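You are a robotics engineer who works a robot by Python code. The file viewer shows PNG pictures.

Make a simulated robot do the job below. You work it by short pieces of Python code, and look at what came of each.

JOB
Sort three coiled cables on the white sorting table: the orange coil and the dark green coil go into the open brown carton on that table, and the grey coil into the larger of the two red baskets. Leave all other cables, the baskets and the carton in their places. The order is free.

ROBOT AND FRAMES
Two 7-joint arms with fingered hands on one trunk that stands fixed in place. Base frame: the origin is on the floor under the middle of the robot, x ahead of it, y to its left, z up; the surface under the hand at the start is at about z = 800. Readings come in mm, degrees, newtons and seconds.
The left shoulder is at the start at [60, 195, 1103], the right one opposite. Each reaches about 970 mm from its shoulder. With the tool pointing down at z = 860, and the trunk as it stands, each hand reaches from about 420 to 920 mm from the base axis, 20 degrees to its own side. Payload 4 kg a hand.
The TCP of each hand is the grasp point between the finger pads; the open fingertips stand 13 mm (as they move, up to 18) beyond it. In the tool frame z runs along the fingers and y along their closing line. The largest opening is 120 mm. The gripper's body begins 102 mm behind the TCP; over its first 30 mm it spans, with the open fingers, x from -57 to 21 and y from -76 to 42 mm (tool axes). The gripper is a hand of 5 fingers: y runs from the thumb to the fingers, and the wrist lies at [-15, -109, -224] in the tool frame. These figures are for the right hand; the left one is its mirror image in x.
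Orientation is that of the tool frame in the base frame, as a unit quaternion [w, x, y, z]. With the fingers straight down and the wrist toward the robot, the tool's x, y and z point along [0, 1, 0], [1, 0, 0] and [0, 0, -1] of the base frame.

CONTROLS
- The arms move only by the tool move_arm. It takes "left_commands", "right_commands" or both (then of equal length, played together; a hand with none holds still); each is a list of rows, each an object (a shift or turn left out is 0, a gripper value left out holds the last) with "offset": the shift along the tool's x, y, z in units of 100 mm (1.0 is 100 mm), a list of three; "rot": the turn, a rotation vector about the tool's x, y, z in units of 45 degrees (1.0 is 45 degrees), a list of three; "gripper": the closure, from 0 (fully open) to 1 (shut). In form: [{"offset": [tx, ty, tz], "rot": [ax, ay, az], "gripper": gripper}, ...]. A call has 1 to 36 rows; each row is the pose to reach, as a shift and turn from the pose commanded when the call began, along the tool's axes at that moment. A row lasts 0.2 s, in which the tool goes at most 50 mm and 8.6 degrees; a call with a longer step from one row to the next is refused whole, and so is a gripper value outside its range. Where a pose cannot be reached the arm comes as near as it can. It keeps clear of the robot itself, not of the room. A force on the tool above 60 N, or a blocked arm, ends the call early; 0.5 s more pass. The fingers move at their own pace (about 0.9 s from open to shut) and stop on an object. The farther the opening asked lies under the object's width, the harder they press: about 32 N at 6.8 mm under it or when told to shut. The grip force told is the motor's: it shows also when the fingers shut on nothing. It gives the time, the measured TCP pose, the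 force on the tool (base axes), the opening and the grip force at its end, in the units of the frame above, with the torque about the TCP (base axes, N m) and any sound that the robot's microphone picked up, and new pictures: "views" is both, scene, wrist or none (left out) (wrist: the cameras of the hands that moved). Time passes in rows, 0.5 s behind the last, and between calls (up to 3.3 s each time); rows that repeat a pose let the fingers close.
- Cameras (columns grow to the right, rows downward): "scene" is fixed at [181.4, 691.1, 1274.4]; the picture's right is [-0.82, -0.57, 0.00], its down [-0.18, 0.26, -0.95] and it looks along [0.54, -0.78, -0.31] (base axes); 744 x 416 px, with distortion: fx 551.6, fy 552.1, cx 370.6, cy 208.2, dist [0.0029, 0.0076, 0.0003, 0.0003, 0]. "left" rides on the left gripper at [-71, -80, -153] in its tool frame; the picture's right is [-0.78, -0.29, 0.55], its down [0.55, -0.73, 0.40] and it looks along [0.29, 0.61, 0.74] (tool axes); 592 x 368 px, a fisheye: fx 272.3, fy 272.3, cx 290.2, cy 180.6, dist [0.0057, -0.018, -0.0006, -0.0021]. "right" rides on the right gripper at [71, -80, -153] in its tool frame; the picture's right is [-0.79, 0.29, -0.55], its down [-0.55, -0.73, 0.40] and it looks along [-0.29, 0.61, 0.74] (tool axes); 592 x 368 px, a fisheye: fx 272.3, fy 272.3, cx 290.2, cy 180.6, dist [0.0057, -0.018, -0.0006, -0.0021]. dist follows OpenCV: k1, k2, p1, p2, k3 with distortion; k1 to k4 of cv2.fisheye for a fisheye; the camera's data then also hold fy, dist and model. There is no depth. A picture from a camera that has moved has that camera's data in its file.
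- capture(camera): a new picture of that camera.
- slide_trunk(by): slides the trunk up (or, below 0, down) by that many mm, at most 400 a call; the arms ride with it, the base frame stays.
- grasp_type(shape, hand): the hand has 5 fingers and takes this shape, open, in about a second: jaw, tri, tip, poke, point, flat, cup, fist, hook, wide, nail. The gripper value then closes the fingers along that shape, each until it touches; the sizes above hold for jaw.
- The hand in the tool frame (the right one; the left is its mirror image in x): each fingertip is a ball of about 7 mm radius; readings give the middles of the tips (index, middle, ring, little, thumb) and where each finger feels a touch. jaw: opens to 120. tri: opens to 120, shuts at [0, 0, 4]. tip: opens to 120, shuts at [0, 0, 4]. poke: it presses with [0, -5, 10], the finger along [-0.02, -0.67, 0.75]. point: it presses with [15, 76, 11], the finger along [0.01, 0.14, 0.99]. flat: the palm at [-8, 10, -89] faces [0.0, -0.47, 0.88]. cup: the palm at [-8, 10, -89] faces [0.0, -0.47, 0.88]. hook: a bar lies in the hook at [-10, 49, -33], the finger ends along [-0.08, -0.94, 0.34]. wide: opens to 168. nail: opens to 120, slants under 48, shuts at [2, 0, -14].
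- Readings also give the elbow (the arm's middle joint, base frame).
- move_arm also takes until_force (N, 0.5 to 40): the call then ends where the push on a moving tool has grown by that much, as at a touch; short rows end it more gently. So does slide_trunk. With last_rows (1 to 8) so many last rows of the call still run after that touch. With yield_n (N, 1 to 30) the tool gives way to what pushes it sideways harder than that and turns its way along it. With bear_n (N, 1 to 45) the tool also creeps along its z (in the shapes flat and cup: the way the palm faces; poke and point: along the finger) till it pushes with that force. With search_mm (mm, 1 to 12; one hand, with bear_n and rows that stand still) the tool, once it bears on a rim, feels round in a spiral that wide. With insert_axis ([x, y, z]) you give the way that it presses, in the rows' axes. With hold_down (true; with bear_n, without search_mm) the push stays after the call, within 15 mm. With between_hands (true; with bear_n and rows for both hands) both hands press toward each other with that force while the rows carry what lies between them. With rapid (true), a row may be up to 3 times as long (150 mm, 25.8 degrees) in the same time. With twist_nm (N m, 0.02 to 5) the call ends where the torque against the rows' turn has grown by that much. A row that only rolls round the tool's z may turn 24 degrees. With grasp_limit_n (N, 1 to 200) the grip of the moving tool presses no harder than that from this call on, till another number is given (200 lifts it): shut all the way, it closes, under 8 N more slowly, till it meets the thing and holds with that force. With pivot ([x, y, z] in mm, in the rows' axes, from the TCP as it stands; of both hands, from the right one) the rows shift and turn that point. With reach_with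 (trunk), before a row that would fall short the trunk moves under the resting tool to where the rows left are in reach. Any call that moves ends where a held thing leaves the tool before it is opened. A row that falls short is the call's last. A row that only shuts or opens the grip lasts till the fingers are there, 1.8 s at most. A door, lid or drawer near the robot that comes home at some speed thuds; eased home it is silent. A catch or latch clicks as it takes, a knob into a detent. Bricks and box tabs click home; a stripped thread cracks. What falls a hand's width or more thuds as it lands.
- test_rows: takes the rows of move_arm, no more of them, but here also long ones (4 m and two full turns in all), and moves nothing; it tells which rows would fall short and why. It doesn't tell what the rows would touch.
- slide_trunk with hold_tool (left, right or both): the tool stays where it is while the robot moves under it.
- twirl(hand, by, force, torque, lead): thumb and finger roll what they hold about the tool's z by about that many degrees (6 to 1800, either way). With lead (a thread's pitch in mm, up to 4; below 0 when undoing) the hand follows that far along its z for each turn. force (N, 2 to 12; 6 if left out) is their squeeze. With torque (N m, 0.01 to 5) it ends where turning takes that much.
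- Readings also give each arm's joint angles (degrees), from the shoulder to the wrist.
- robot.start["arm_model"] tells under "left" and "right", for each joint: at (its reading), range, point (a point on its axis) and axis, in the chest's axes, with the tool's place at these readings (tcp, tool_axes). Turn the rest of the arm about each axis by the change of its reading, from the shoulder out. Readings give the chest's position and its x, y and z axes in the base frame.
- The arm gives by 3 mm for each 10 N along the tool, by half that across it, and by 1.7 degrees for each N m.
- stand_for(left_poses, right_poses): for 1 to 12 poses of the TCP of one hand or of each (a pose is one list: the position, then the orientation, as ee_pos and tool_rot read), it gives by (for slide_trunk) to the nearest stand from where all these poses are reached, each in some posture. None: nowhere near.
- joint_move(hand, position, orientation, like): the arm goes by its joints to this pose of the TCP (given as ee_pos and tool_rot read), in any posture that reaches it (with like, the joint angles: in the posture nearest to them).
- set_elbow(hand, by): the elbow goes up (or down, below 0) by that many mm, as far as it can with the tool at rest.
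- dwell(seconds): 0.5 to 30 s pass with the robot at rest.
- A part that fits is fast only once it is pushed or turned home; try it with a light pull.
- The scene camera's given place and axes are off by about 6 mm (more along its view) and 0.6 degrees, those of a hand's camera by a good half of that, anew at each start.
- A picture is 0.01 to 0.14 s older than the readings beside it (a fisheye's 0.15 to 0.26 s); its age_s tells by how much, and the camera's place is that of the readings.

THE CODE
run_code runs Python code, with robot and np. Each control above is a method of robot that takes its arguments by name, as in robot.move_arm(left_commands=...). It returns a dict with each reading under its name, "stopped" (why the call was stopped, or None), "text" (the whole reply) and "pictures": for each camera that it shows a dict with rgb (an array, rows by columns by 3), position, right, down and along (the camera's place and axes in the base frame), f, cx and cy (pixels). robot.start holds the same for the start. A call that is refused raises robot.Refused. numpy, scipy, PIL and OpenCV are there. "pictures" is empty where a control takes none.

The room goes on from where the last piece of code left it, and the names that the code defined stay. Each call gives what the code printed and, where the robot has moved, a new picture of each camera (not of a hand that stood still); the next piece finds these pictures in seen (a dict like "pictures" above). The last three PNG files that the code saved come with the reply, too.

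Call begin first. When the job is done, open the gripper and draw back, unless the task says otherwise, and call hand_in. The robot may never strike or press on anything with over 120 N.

Request:
begin()

```text
The code runs in /workdir/runs/start0.
time_s: 0.0
left_ee_pos: [619.5, 323.0, 1106.3]
left_tool_rot: [-0.001, 0.707, 0.707, -0.001]
left_ft_force: [-0.8, -0.4, 0.2]
left_moment: [-0.01, -0.01, 0.02]
left_gripper_width: 119.9
left_grip_force: 0.0
left_shape: jaw
left_fingertips: [[-6.3, 67.7, 5.3], [11.3, 66.8, 5.1], [27.8, 68.2, 0.2], [42.7, 68.7, -18.0], [0.7, -66.2, 2.1]]
left_joint angles: [-1.5, 9.8, -1.9, 103.9, -30.8, 31.3, 14.5]
left_elbow: [156.0, 310.4, 1425.5]
right_ee_pos: [571.4, -276.5, 1185.6]
right_tool_rot: [-0.001, 0.707, 0.707, -0.001]
right_ft_force: [-0.4, 0.4, -0.4]
right_moment: [-0.02, 0.03, 0.04]
right_gripper_width: 119.8
right_grip_force: 0.0
right_shape: jaw
right_fingertips: [[5.3, 67.2, 5.6], [-11.0, 67.3, 5.9], [-28.0, 68.0, 0.5], [-42.5, 69.0, -17.9], [0.1, -67.2, 2.2]]
right_joint angles: [-6.8, 0.0, 3.0, 106.5, -33.4, 42.5, 21.8]
right_elbow: [96.6, -309.4, 1436.5]
trunk travel left (down, up): [-525.0, 65.0]
chest position: [1.8, -1.3, 1103.7]
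chest axes: [[1.0, -0.0002, -0.0016], [0.0002, 1.0, -0.0001], [0.0016, 0.0001, 1.0]]
at 0 s; pictures: scene, right, left
```

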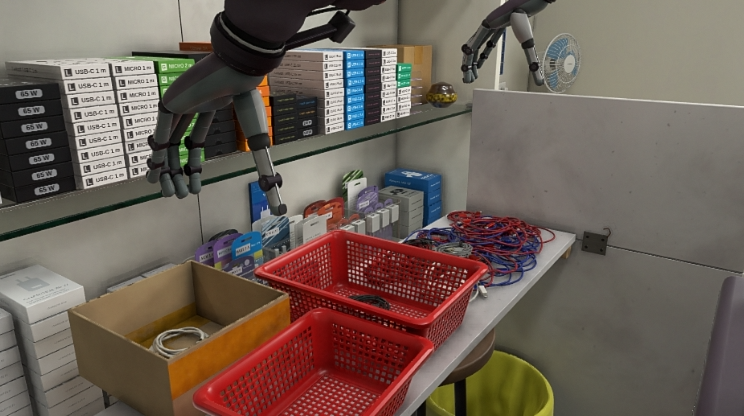

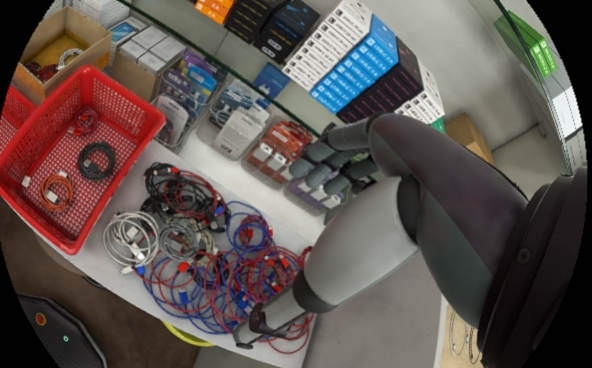

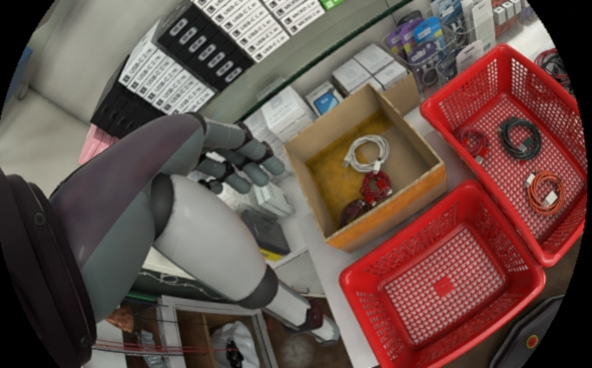

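```python
import numpy as np, cv2
from PIL import Image
from scipy.spatial.transform import Rotation as R
st=robot.start
print(st.keys())
for k,p in st['pictures'].items():
    print(k,{a:(b if a!='rgb' else b.shape) for a,b in p.items()})
print(st['arm_model'])
def up(p,name,box=None,s=3):
    im=Image.fromarray(p['rgb'] if isinstance(p,dict) else p)
    if box: im=im.crop(box)
    im=im.resize((int(im.width*s),int(im.height*s)),Image.LANCZOS); im.save(name)
up(st['pictures']['right'],'r.png',(0,40,340,368),4)
up(st['pictures']['left'],'l.png',(270,20,592,368),4)
up(st['pictures']['scene'],'s.png',(40,160,620,416),3)
```

```text
dict_keys(['stopped', 'text', 'time_s', 'left_ee_pos', 'left_tool_rot', 'left_ft_force', 'left_moment', 'left_gripper_width', 'left_grip_force', 'left_shape', 'left_fingertips', 'left_joint angles', 'left_elbow', 'right_ee_pos', 'right_tool_rot', 'right_ft_force', 'right_moment', 'right_gripper_width', 'right_grip_force', 'right_shape', 'right_fingertips', 'right_joint angles', 'right_elbow', 'trunk travel left (down, up)', 'chest position', 'chest axes', 'pictures', 'arm_model'])
scene {'position': array([ 181.4,  691.1, 1274.4]), 'right': array([-0.8223, -0.5691,  0.    ]), 'down': array([-0.1788,  0.2583, -0.9494]), 'along': array([ 0.5403, -0.7806, -0.3142]), 'f': 551.6, 'cx': 370.6, 'cy': 208.2, 'fy': 552.1, 'dist': array([0.0029, 0.0076, 0.0003, 0.0003, 0.    ]), 'model': 'radial', 'age_s': 0.096, 'rgb': (416, 744, 3)}
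right {'position': array([ 490.7, -206.3, 1339.6]), 'right': array([ 0.2905, -0.7845,  0.5478]), 'down': array([-0.7349, -0.5496, -0.3974]), 'along': array([ 0.6128, -0.2871, -0.7362]), 'f': 272.3, 'cx': 290.2, 'cy': 180.6, 'fy': 272.3, 'dist': array([ 0.0057, -0.018 , -0.0006, -0.0021]), 'model': 'fisheye', 'age_s': 0.24, 'rgb': (368, 592, 3)}
left {'position': array([ 539.2,  252.6, 1260.4]), 'right': array([-0.2924, -0.7843, -0.547 ]), 'down': array([-0.7351,  0.5502, -0.396 ]), 'along': array([ 0.6116,  0.2863, -0.7375]), 'f': 272.3, 'cx': 290.2, 'cy': 180.6, 'fy': 272.3, 'dist': array([ 0.0057, -0.018 , -0.0006, -0.0021]), 'model': 'fisheye', 'age_s': 0.224, 'rgb': (368, 592, 3)}
{'left': {'at': [-1.54, 9.79, -1.94, 103.88, -30.77, 31.26, 14.48], 'range': [[-129.0, 129.0], [-84.0, 118.0], [-147.0, 147.0], [2.0, 147.0], [-164.0, 164.0], [-115.0, 115.0], [-172.0, 172.0]], 'point': [[58.5, 137.6, -155.7], [58.3, 194.6, 0.4], [76.1, 229.8, 98.4], [154.8, 310.1, 321.1], [273.6, 307.1, 310.8], [507.0, 338.7, 229.6], [549.2, 338.7, 173.8]], 'axis': [[-0.0015, 0.3428, 0.9394], [0.0275, 0.9391, -0.3427], [-0.1685, -0.3335, -0.9276], [-0.0058, 0.9413, -0.3374], [-0.9165, 0.1299, 0.3784], [0.1996, 0.9682, 0.1511], [-0.6035, 0.0, 0.7974]], 'slides': [False, False, False, False, False, False, False], 'tcp': [616.0, 323.7, 6.1], 'tool_axes': [[0.0002, 1.0, 0.0001], [1.0, -0.0002, 0.0021], [0.0021, 0.0001, -1.0]]}, 'right': {'at': [-6.79, -0.01, 2.98, 106.5, -33.42, 42.49, 21.76], 'range': [[-129.0, 129.0], [-84.0, 118.0], [-147.0, 147.0], [2.0, 147.0], [-164.0, 164.0], [-115.0, 115.0], [-172.0, 172.0]], 'point': [[58.5, -137.7, -155.7], [58.3, -194.7, 0.4], [58.1, -231.0, 99.6], [94.8, -309.6, 333.6], [212.3, -291.9, 344.4], [458.8, -292.0, 308.6], [501.1, -292.0, 252.8]], 'axis':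 [[0.0015, 0.343, -0.9394], [-0.1188, 0.9328, 0.3404], [-0.0017, -0.343, 0.9394], [-0.1703, 0.9257, 0.3377], [0.9453, 0.2503, -0.2094], [-0.2954, 0.9288, -0.2236], [0.6035, 0.0, -0.7974]], 'slides': [False, False, False, False, False, False, False], 'tcp': [567.9, -277.0, 85.1], 'tool_axes': [[0.0002, 1.0, 0.0002], [1.0, -0.0002, 0.0021], [0.0021, 0.0002, -1.0]]}}
at 0 s; pictures: r.png, l.png, s.png
```

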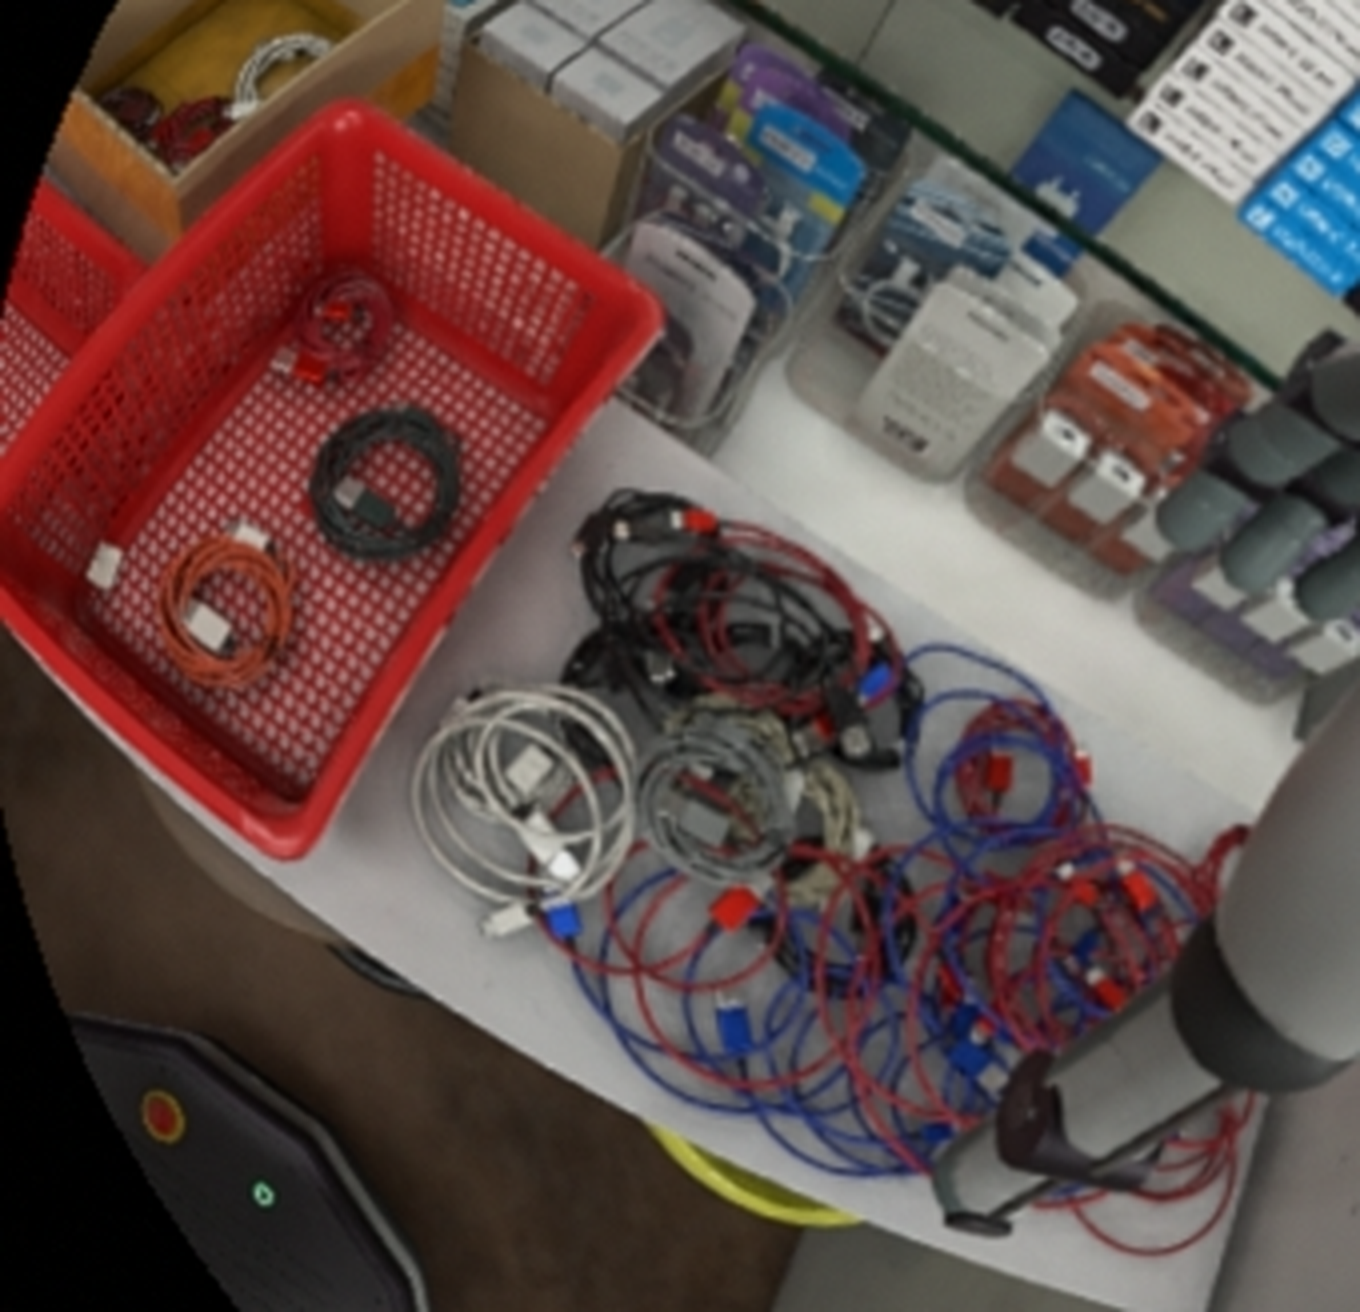

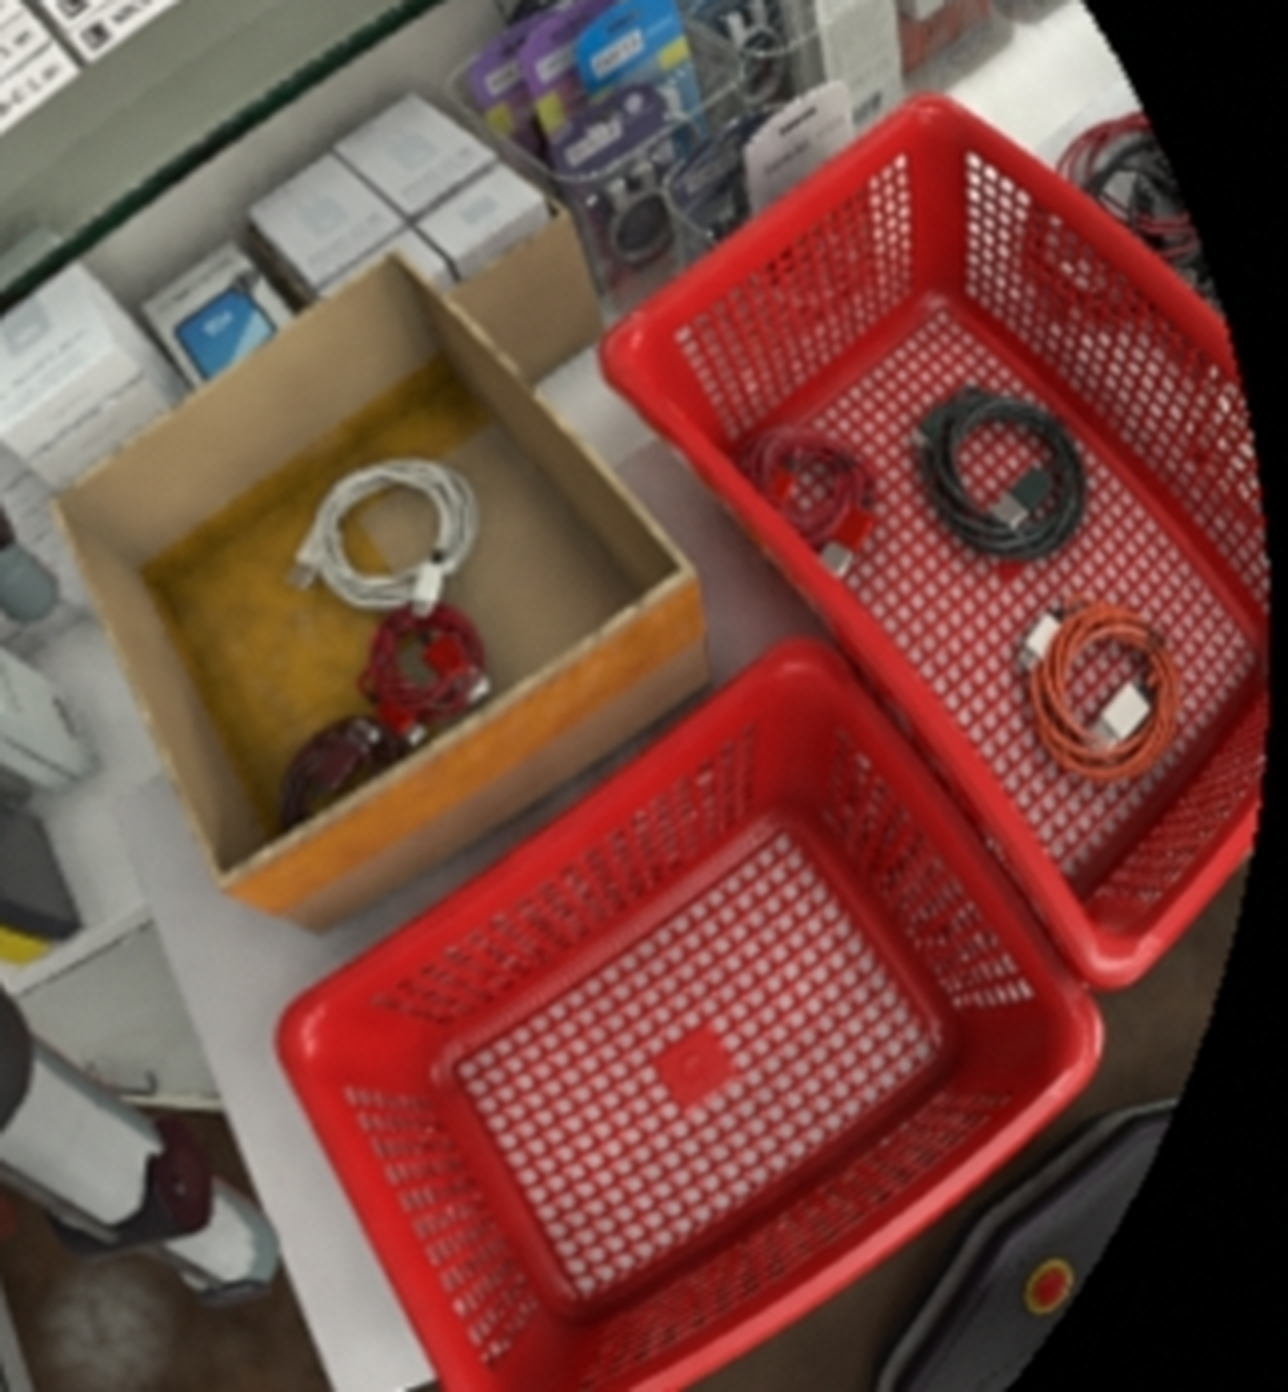

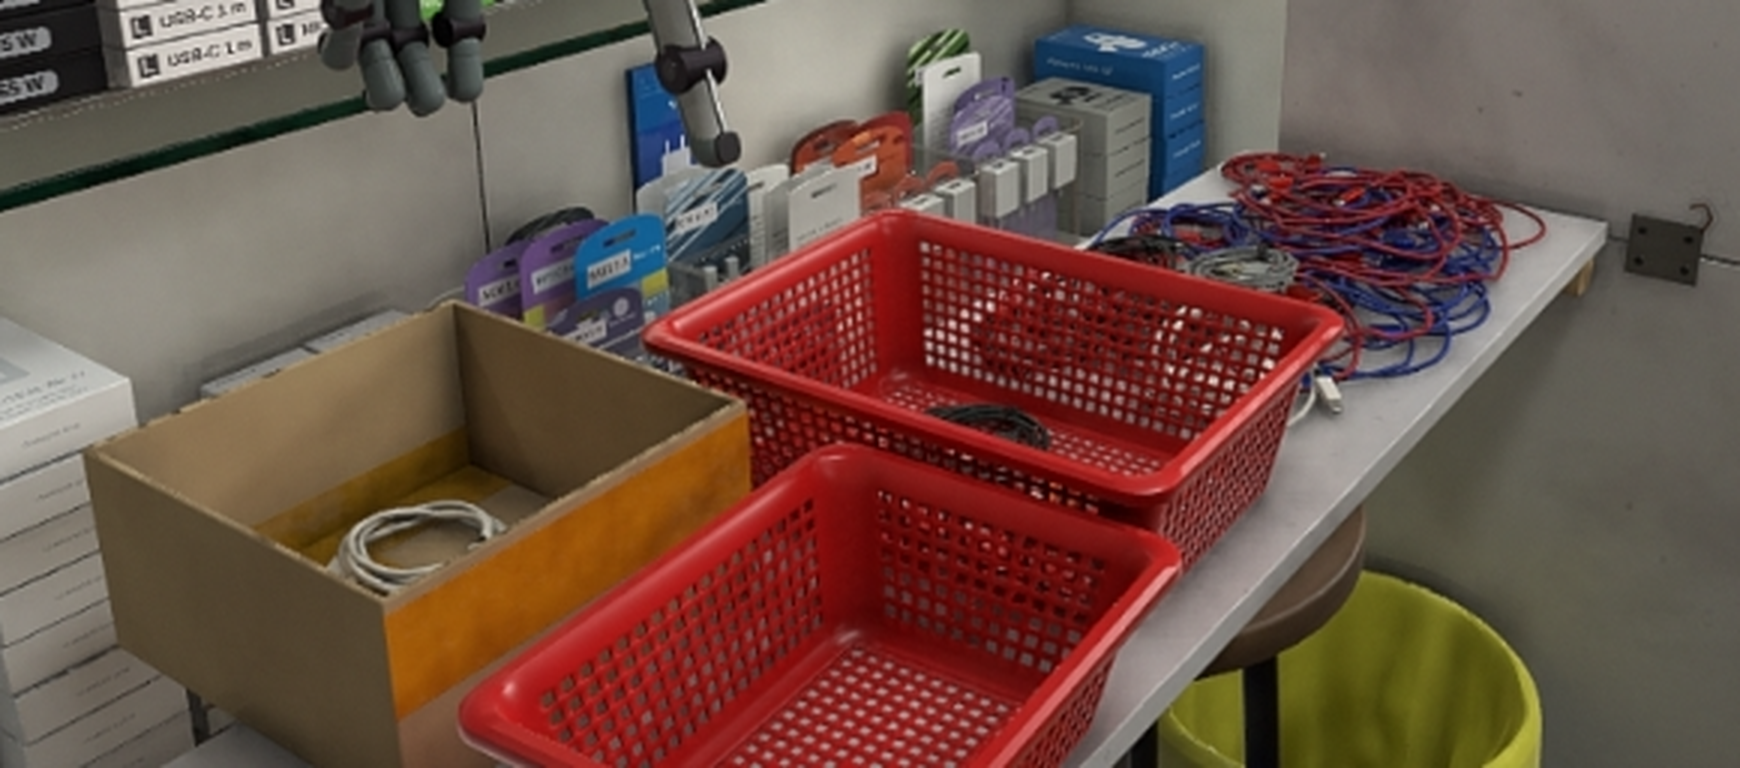

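```python
def K(p): return np.array([[p['f'],0,p['cx']],[0,p.get('fy',p['f']),p['cy']],[0,0,1.]])
def Rc(p): return np.stack([p['right'],p['down'],p['along']],1)
def ray(p,uv):
    a=np.array(uv,float).reshape(1,1,2)
    if p['model']=='fisheye':
        x=(a[0,0]-[p['cx'],p['cy']])/[p['f'],p['fy']]
        td=np.linalg.norm(x); k=p['dist']; t=td
        for _ in range(30):
            f=t*(1+k[0]*t**2+k[1]*t**4+k[2]*t**6+k[3]*t**8)-td
            df=1+3*k[0]*t**2+5*k[1]*t**4+7*k[2]*t**6+9*k[3]*t**8
            t-=f/df
        d=np.array([*(x/max(td,1e-9)*np.sin(t)),np.cos(t)])
    else:
        n=cv2.undistortPoints(a,K(p),np.array(p['dist']))[0,0]; d=np.array([n[0],n[1],1.])
    d=Rc(p)@d
    return np.array(p['position'],float),d/np.linalg.norm(d)
def proj(p,X):
    X=np.atleast_2d(np.array(X,float)); c=(X-p['position'])@Rc(p)
    if p['model']=='fisheye':
        r=np.hypot(c[:,0],c[:,1]); t=np.arctan2(r,c[:,2]); k=p['dist']
        td=t*(1+k[0]*t**2+k[1]*t**4+k[2]*t**6+k[3]*t**8)
        td=np.where(t>1.5,10,td)
        return np.stack([p['cx']+p['f']*td*c[:,0]/np.maximum(r,1e-9),p['cy']+p['fy']*td*c[:,1]/np.maximum(r,1e-9)],1)
    return cv2.projectPoints(c.reshape(-1,1,3),np.zeros(3),np.zeros(3),K(p),np.array(p['dist']))[0][:,0]
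def onz(p,uv,z):
    o,d=ray(p,uv); return o+d*(z-o[2])/d[2]
def tri(*obs):
    A=np.zeros((3,3));b=np.zeros(3);rs=[]
    for p,uv in obs:
        o,d=ray(p,uv);M=np.eye(3)-np.outer(d,d);A+=M;b+=M@o;rs.append((o,M))
    X=np.linalg.solve(A,b)
    return X.round(1),[round(float(np.linalg.norm(M@(X-o))),1) for o,M in rs]
def ortho(p,z,xr,yr,s=3,name=None,grid=20):
    xs=np.arange(xr[1],xr[0],-1/s); ys=np.arange(yr[1],yr[0],-1/s)
    Xg,Yg=np.meshgrid(xs,ys,indexing='ij')
    uv=proj(p,np.stack([Xg.ravel(),Yg.ravel(),np.full(Xg.size,z)],1)).astype(np.float32).reshape(*Xg.shape,2)
    im=cv2.remap(p['rgb'],uv[...,0],uv[...,1],cv2.INTER_CUBIC)
    im=np.ascontiguousarray(im)
    if grid:
        for x in range(int(np.ceil(xr[0]/grid)*grid),int(xr[1]),grid):
            r=int((xr[1]-x)*s); cv2.line(im,(0,r),(12,r),(255,255,0),1); cv2.putText(im,str(x),(14,r+4),0,0.4,(255,255,0),1)
            for y in range(int(np.ceil(yr[0]/grid)*grid),int(yr[1]),grid):
                c=int((yr[1]-y)*s); cv2.drawMarker(im,(c,r),(0,255,255),cv2.MARKER_CROSS,5,1)
        for y in range(int(np.ceil(yr[0]/grid)*grid),int(yr[1]),grid):
            c=int((yr[1]-y)*s); cv2.line(im,(c,0),(c,12),(255,255,0),1); cv2.putText(im,str(y),(c-14,24),0,0.4,(255,255,0),1)
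    if name: Image.fromarray(im).save(name)
    return im
P0=st['pictures']; S0,L0,R0=P0['scene'],P0['left'],P0['right']
l=lambda u,v:(L0,(270+u/4-.5,20+v/4-.5)); r_=lambda u,v:(R0,(u/4-.5,40+v/4-.5)); s_=lambda u,v:(S0,(40+u/3-.5,160+v/3-.5))
print('orange',tri(l(1103,690),r_(228,612)))
print('orange plug',tri(l(1125,710),r_(208,625)))
print('green',tri(l(1002,475),r_(386,483)),tri(l(1002,475),r_(386,483),s_(990,425)))
print('red',tri(l(805,480),r_(345,320)))
print('big far-left',tri(l(615,350),r_(347,112),s_(655,335)))
print('big far-right',tri(l(930,105),r_(650,310),s_(890,215)))
print('big near-left',tri(l(1115,970),s_(1150,492)))
print('big near-right',tri(r_(285,845),s_(1335,320)))
print('small far-right',tri(l(805,650),s_(845,452)))
print('small near-right',tri(l(1090,1020),s_(1172,555)))
print('small far-left',tri(l(290,1035),s_(475,705)))
print('carton',tri(l(392,255),s_(452,303)),tri(l(692,572),s_(745,402),r_(178,185)),tri(l(222,882),s_(386,602)),tri(l(55,500),s_(85,450)))
print('white in carton',tri(l(393,533),s_(420,545)))
print('grey',tri(r_(718,803),s_(1245,265)))
ortho(R0,810,(380,860),(-620,120),2,'r.png',40)
ortho(L0,810,(330,860),(-200,500),2,'l.png',40)
```

```text
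orange (array([582.3,  22.5, 804.6]), [4.4, 4.4])
orange plug (array([568.5,  23.5, 813.7]), [4.0, 4.0])
green (array([687.2,  -4.9, 808.5]), [3.5, 3.5]) (array([680.2,  -8.2, 818.1]), [10.8, 0.7, 10.4])
red (array([742.5,  78.6, 816.8]), [3.4, 3.4])
big far-left (array([793.6, 131.4, 902.5]), [7.3, 3.2, 4.4])
big far-right (array([802.7, -81.9, 902.3]), [6.4, 1.7, 5.3])
big near-left (array([498.1, 116.8, 894.9]), [3.7, 3.7])
big near-right (array([501.2, -95.1, 900.7]), [2.1, 2.1])
small far-right (array([657.5, 142.7, 878.4]), [6.8, 6.8])
small near-right (array([485.5, 123. , 869.7]), [6.3, 6.3])
small far-left (array([638.4, 376.2, 885.7]), [4.3, 4.3])
carton (array([908. , 173.7, 909. ]), [5.6, 5.6]) (array([696.1, 167.2, 905.2]), [6.3, 4.6, 2.0]) (array([696.6, 370.4, 905.5]), [5.0, 5.0]) (array([911.7, 372.7, 906.7]), [4.2, 4.2])
white in carton (array([849.4, 249.5, 814.6]), [3.8, 3.8])
grey (array([ 627.4, -239.9,  855.3]), [4.2, 4.2])
at 0 s; pictures: r.png, l.png
```

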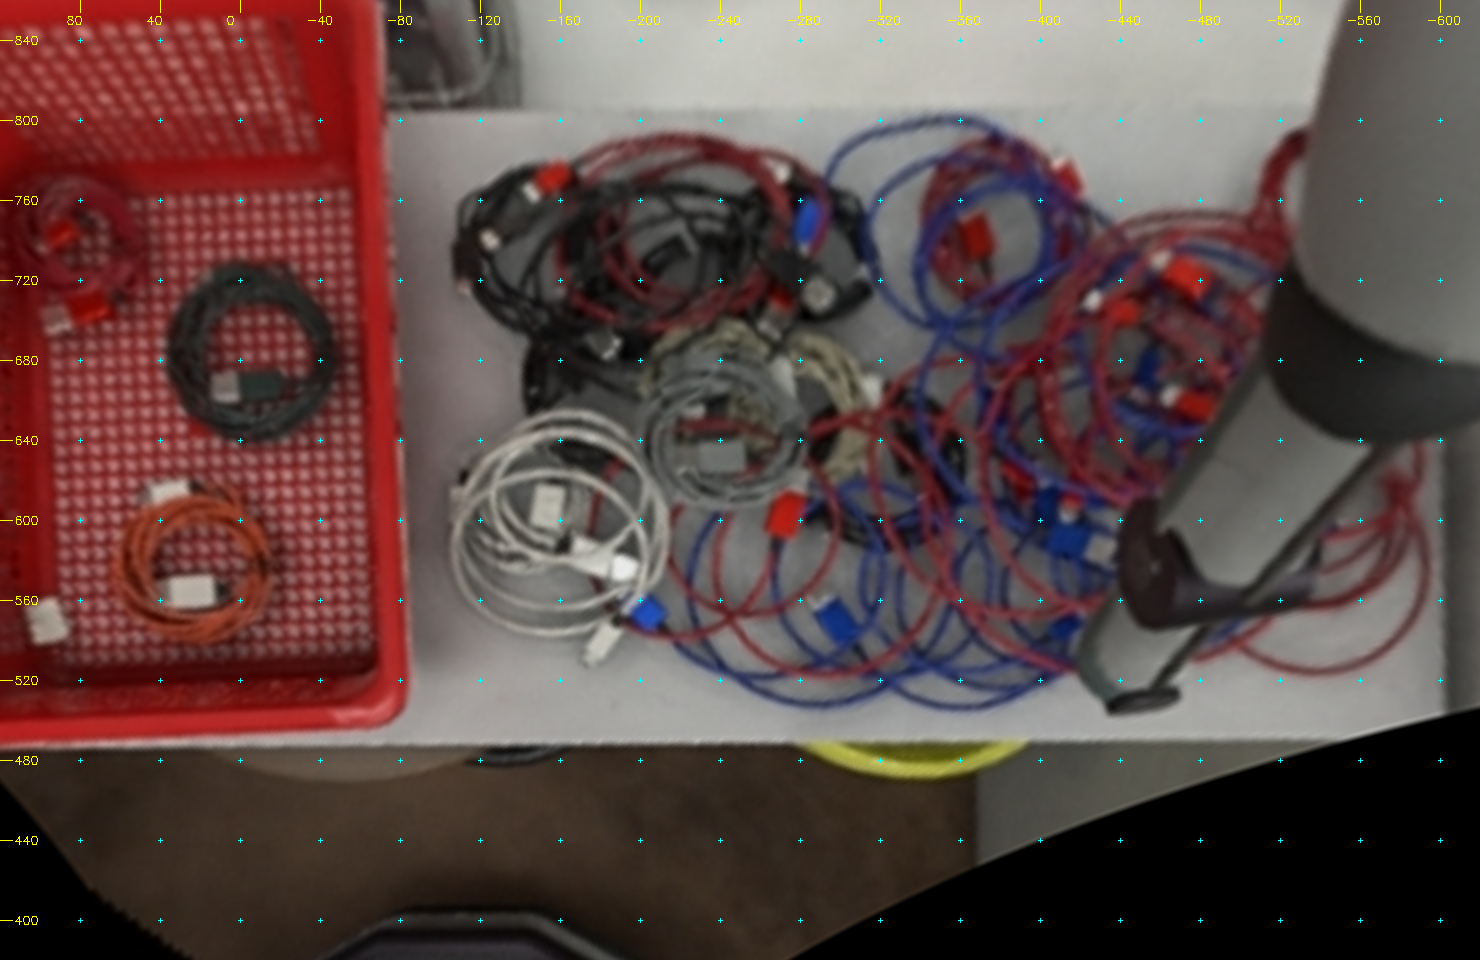

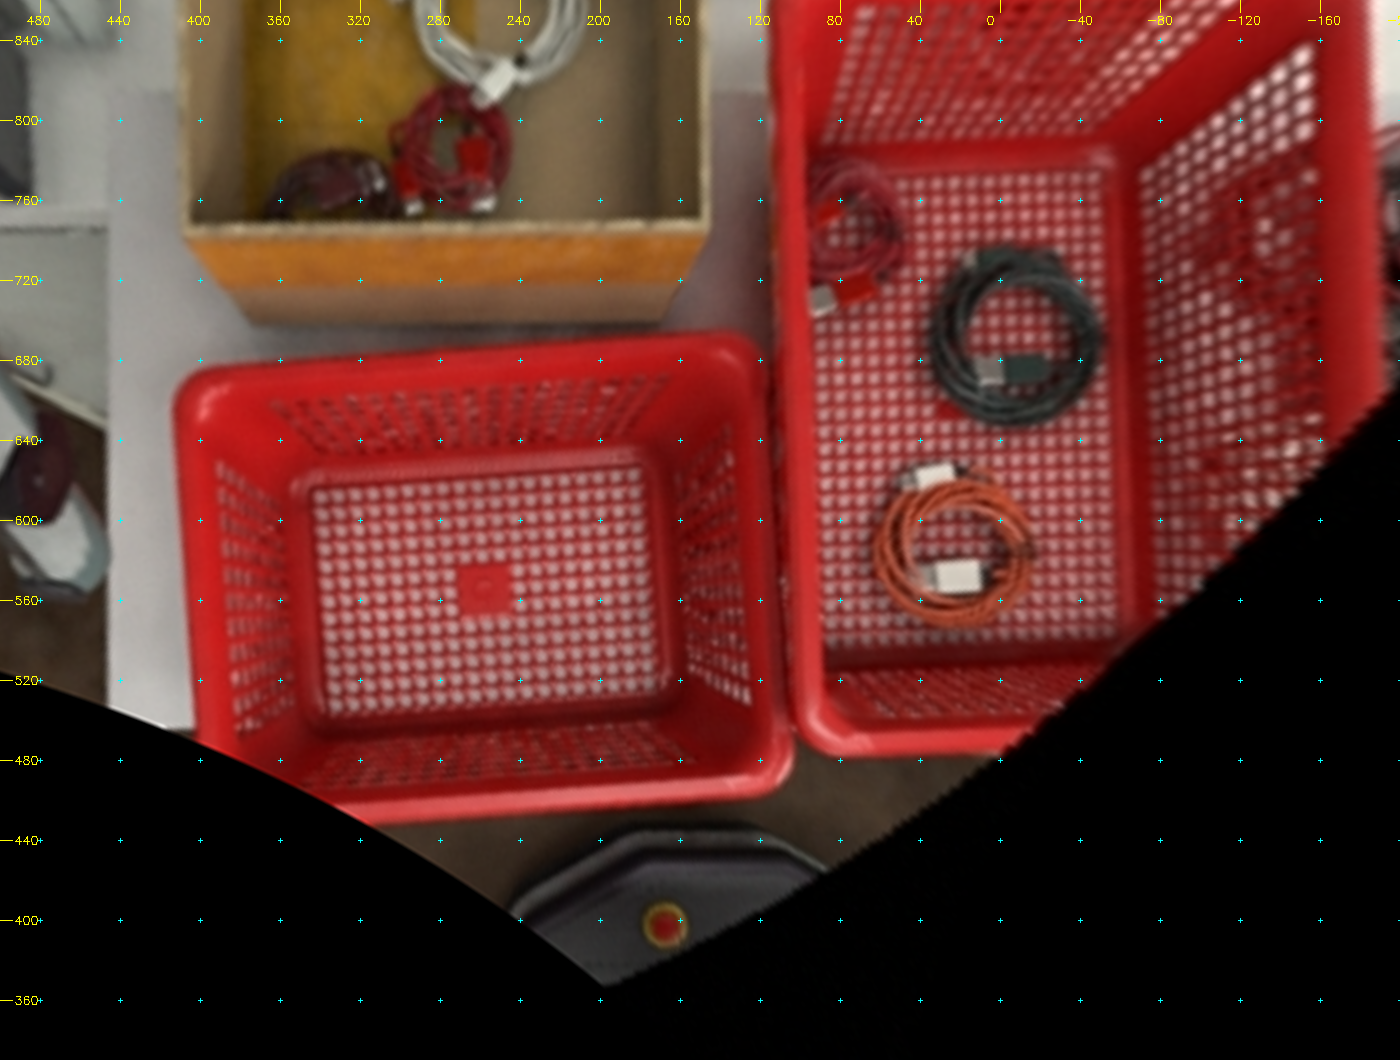

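```python
def plane(p,a,b):
    o,d1=ray(p,a);_,d2=ray(p,b);n=np.cross(d1,d2);return o,n/np.linalg.norm(n)
def hit(pl,p,uv):
    o,d=ray(p,uv);t=np.dot(pl[0]-o,pl[1])/np.dot(d,pl[1]);return (o+t*d).round(1)
pl=plane(S0,(0,237),(440,118))
print(hit(pl,L0,(270,96)),hit(pl,L0,(378,21)),hit(pl,R0,(190,42)),hit(pl,R0,(315,134)))
up(S0,'s.png',None,2); up(L0,'l.png',None,2.5); up(R0,'r.png',None,2.5)
print(onz(S0,(575,234),800), onz(S0,(473,90),1100))
```

```text
[ 875.6  318.2 1040.8] [ 865.3  125.1 1043.6] [ 860.7  -57.5 1044.5] [ 857.5 -332.7 1044.6]
[ 482.49192992 -604.75545762  800.        ] [ 850.855657   -788.52456723 1100.        ]
at 0 s; pictures: s.png, l.png, r.png
```

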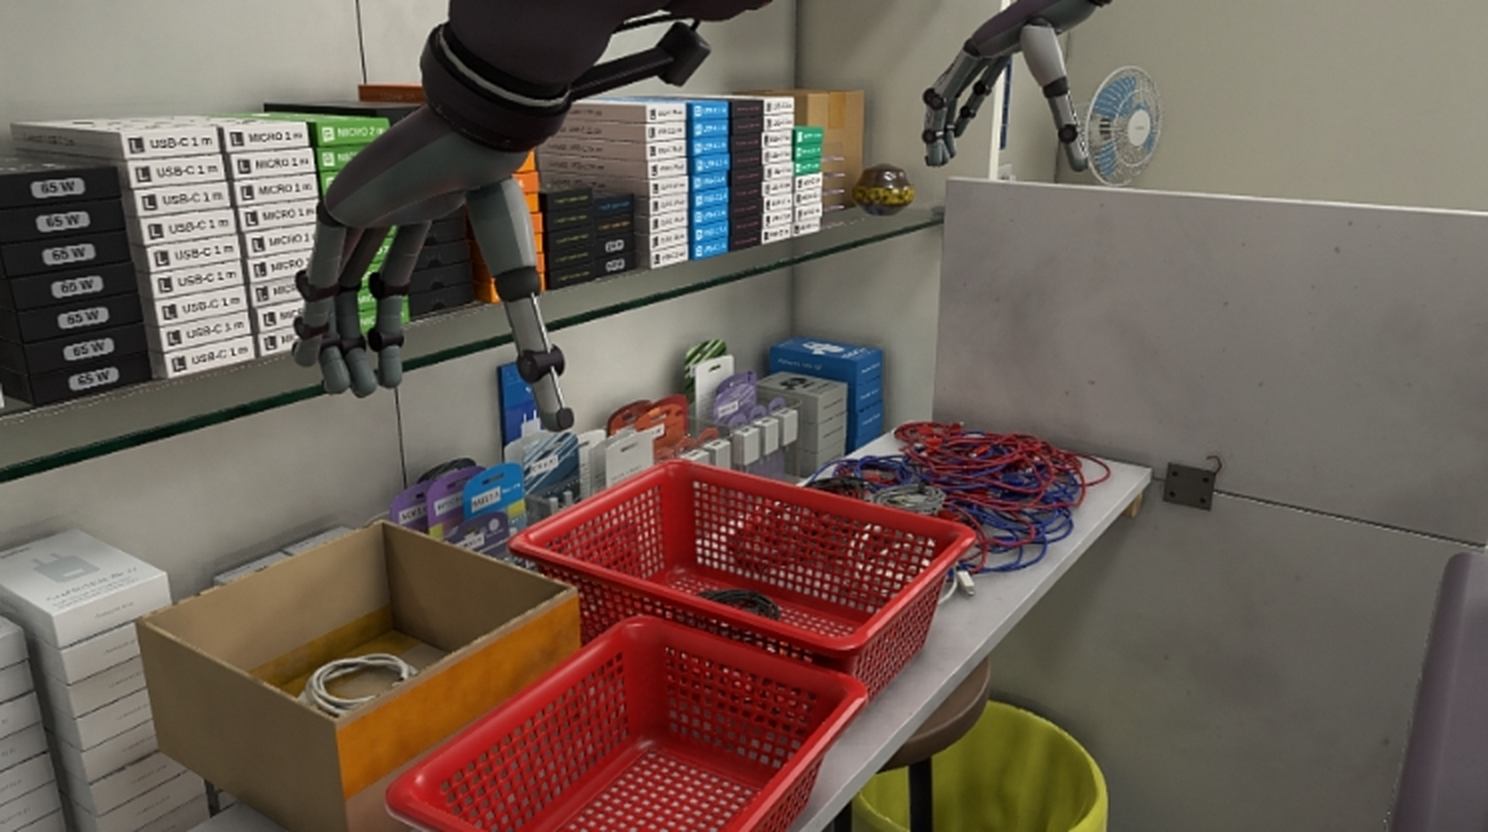

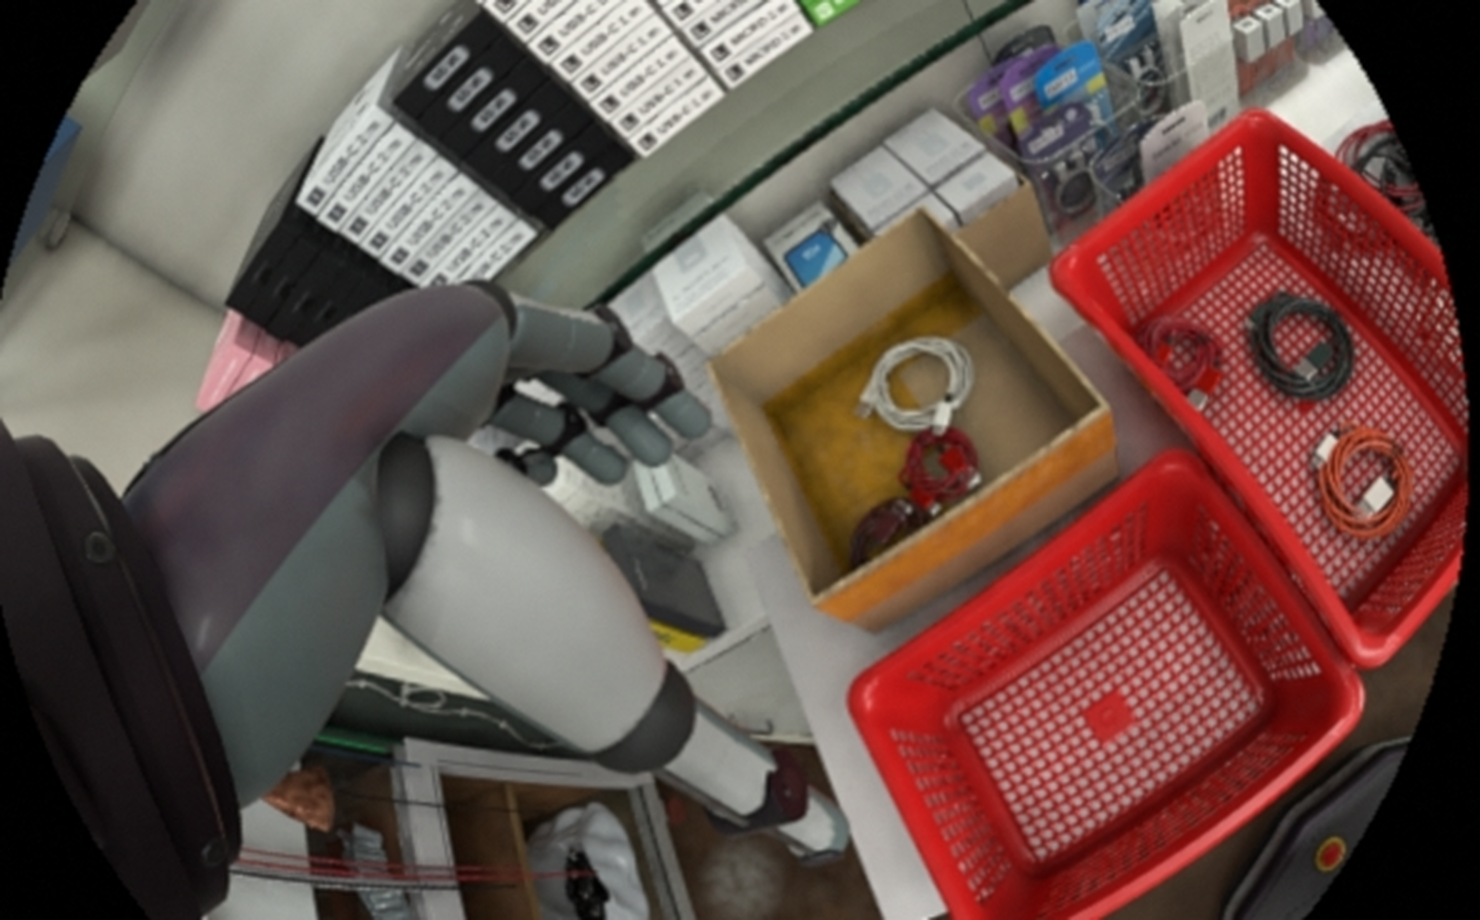

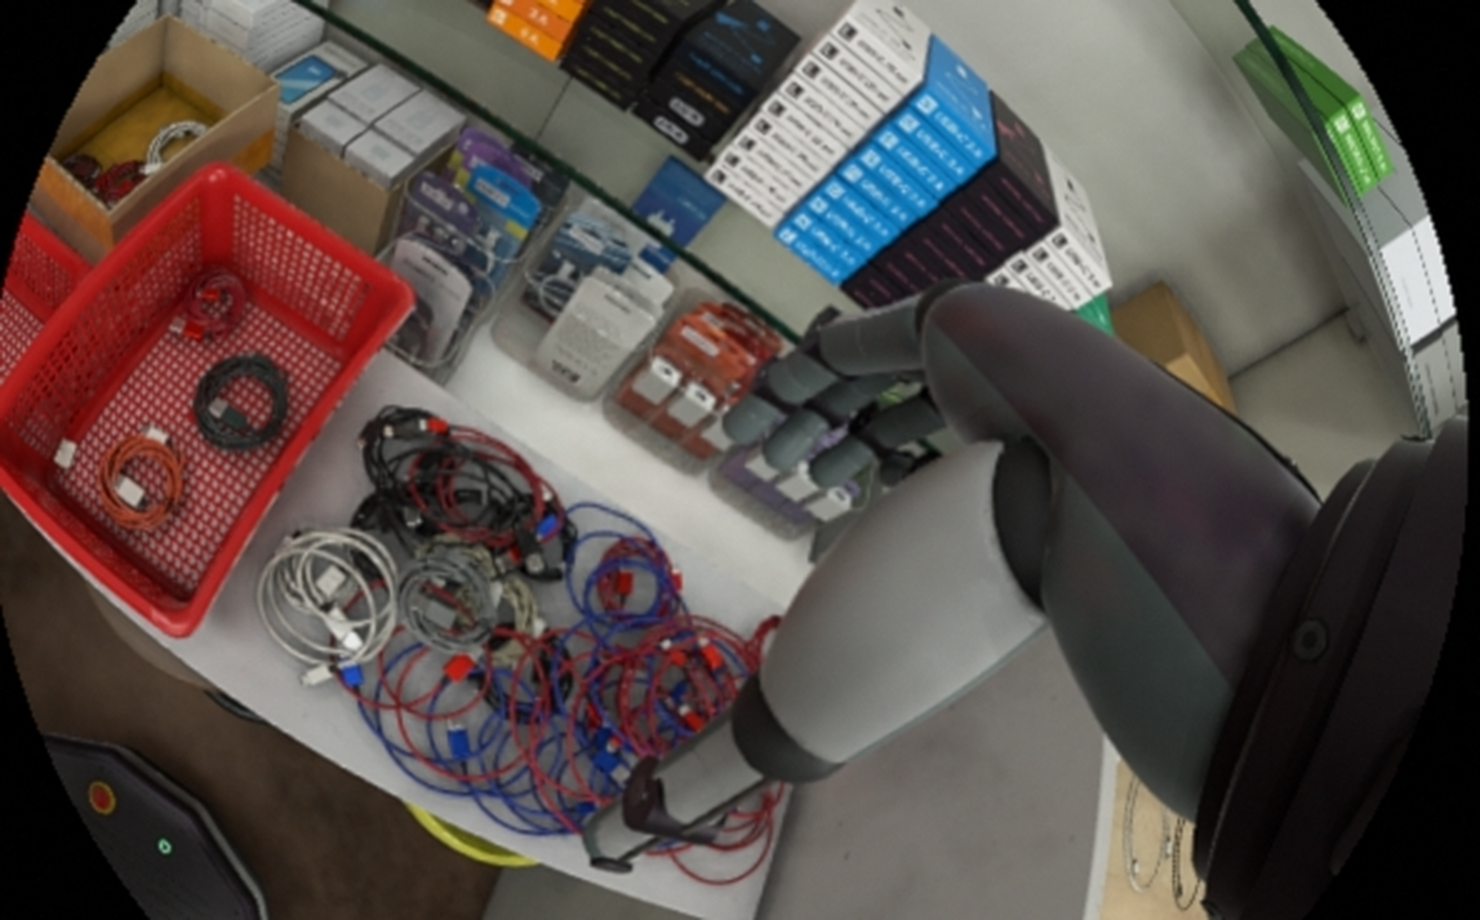

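```python
last=dict(st)
def q2R(q): return R.from_quat([q[1],q[2],q[3],q[0]])
def R2q(r): x=r.as_quat(); return [x[3],x[0],x[1],x[2]]
DOWN=R.from_matrix(np.array([[0,1,0],[1,0,0],[0,0,-1.]]).T)
def ori(yaw=0,pitch=0,roll=0):
    # yaw about base z; pitch about the yawed y axis (+ : fingers tip toward robot), roll about yawed x
    return R.from_euler('z',yaw,degrees=True)*R.from_euler('y',pitch,degrees=True)*R.from_euler('x',roll,degrees=True)*DOWN
def pose(h): return np.array(last[h+'_ee_pos'],float),q2R(last[h+'_tool_rot'])
def mkrows(h,pos,rot=None,g=None,step=25,astep=6,n=None,hold=0):
    p0,r0=pose(h); rot=r0 if rot is None else rot
    d=r0.inv().apply(np.array(pos,float)-p0); rv=(r0.inv()*rot).as_rotvec(degrees=True)
    if n is None: n=int(max(1,np.ceil(np.linalg.norm(d)/step),np.ceil(np.linalg.norm(rv)/astep)))
    rows=[]
    for i in list(range(1,n+1))+[n]*hold:
        row={'offset':list(map(float,d*i/n/100)),'rot':list(map(float,rv*i/n/45))}
        if g is not None: row['gripper']=float(g)
        rows.append(row)
    return rows
def show(r,h):
    print(h,'pos',r[h+'_ee_pos'],'q',r[h+'_tool_rot'],'F',r[h+'_ft_force'],'w',r[h+'_gripper_width'],'gf',r[h+'_grip_force'],'stopped',r['stopped'])
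    for k in r:
        if ('touch' in k or 'sound' in k or 'feel' in k) : print('   ',k,r[k])
def upd(r):
    global last
    last=r; return r
def go(h,pos,rot=None,g=None,step=25,astep=6,hold=0,n=None,quiet=False,**kw):
    r=upd(robot.move_arm(**{h+'_commands':mkrows(h,pos,rot,g,step,astep,n,hold)},**kw))
    if not quiet: show(r,h)
    return r
def test(h,pos,rot=None):
    print(robot.test_rows(**{h+'_commands':mkrows(h,pos,rot)})['text'])
def cap(c):
    return robot.capture(camera=c)['pictures'][c]
test('left',[630,70,1010],ori()); test('right',[640,-280,1010],ori())
print(robot.stand_for(left_poses=[[582,22,812]+R2q(ori()),[685,-6,812]+R2q(ori()),[770,230,850]+R2q(ori())],right_poses=[[630,-240,830]+R2q(ori()),[620,0,830]+R2q(ori())])['text'])
```

```text
every row is in reach
left fingertips at the last pose, as now bent (base frame): [[696.0, 65.0, 1006.0], [696.0, 82.0, 1006.0], [697.0, 99.0, 1011.0], [698.0, 114.0, 1029.0], [562.0, 71.0, 1009.0]]
every row is in reach
right fingertips at the last pose, as now bent (base frame): [[707.0, -274.0, 1006.0], [707.0, -291.0, 1006.0], [707.0, -308.0, 1011.0], [708.0, -323.0, 1029.0], [573.0, -280.0, 1009.0]]
by: 0.0
at 0 s; pictures: scene
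```

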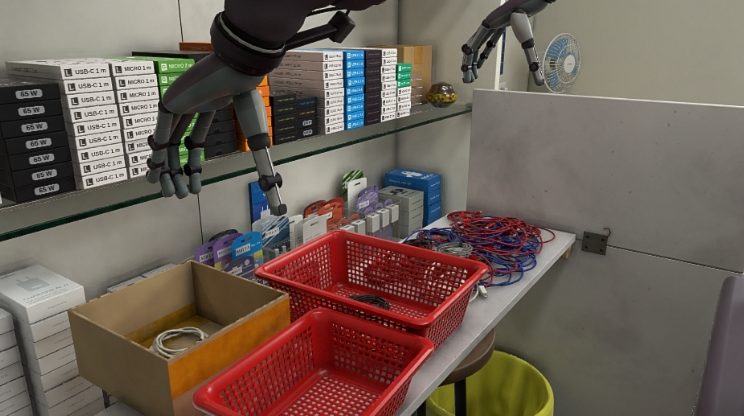

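```python
r=go('right',[620,-300,980],ori(),views='wrist'); R1=r['pictures']['right']
r=go('left',[620,90,980],ori(),views='wrist'); L1=r['pictures']['left']
print(r['text'])
ortho(R1,835,(520,760),(-380,-100),4,'r.png',20)
ortho(L1,812,(490,800),(-100,140),4,'l.png',20)
```

```text
right pos [619.8, -301.1, 981.3] q [-0.001, 0.707, 0.707, -0.001] F [1.2, 0.1, 0.1] w 119.9 gf 0.1 stopped None
left pos [617.0, 89.5, 980.3] q [-0.001, 0.707, 0.707, -0.001] F [0.7, 0.2, 1.2] w 119.9 gf 0.1 stopped None
time_s: 6.2
left_ee_pos: [617.0, 89.5, 980.3]
left_tool_rot: [-0.001, 0.707, 0.707, -0.001]
left_ft_force: [0.7, 0.2, 1.2]
left_moment: [0.01, 0.05, 0.02]
left_gripper_width: 119.9
left_grip_force: 0.1
left_shape: jaw
left_fingertips: [[-6.3, 67.7, 5.3], [11.3, 66.8, 5.1], [27.8, 68.2, 0.2], [42.7, 68.7, -18.0], [0.7, -66.2, 2.1]]
left_joint angles: [-31.6, 26.1, -19.4, 121.6, -87.4, 17.4, 91.8]
left_elbow: [228.0, 214.2, 1415.8]
right_ee_pos: [619.1, -302.2, 980.1]
right_tool_rot: [-0.001, 0.707, 0.707, -0.001]
right_ft_force: [0.2, 0.0, 1.1]
right_moment: [-0.01, 0.02, 0.01]
right_gripper_width: 119.9
right_grip_force: 0.1
right_shape: jaw
right_fingertips: [[5.3, 67.2, 5.6], [-11.0, 67.3, 5.9], [-28.0, 68.0, 0.5], [-42.5, 69.0, -17.9], [0.1, -67.2, 2.2]]
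right_joint angles: [-8.0, 18.1, -15.9, 118.4, -58.9, 8.9, 43.7]
right_elbow: [206.4, -293.6, 1407.8]
left joints allow a turn about the tool's z of: [10.0, -160.0]
trunk travel left (down, up): [-525.0, 65.0]
chest position: [2.7, -0.4, 1103.2]
chest axes: [[1.0, 0.0, -0.002], [0.0, 1.0, 0.0005], [0.002, -0.0005, 1.0]]
at 6 s; pictures: scene, right, left, r.png, l.png
```

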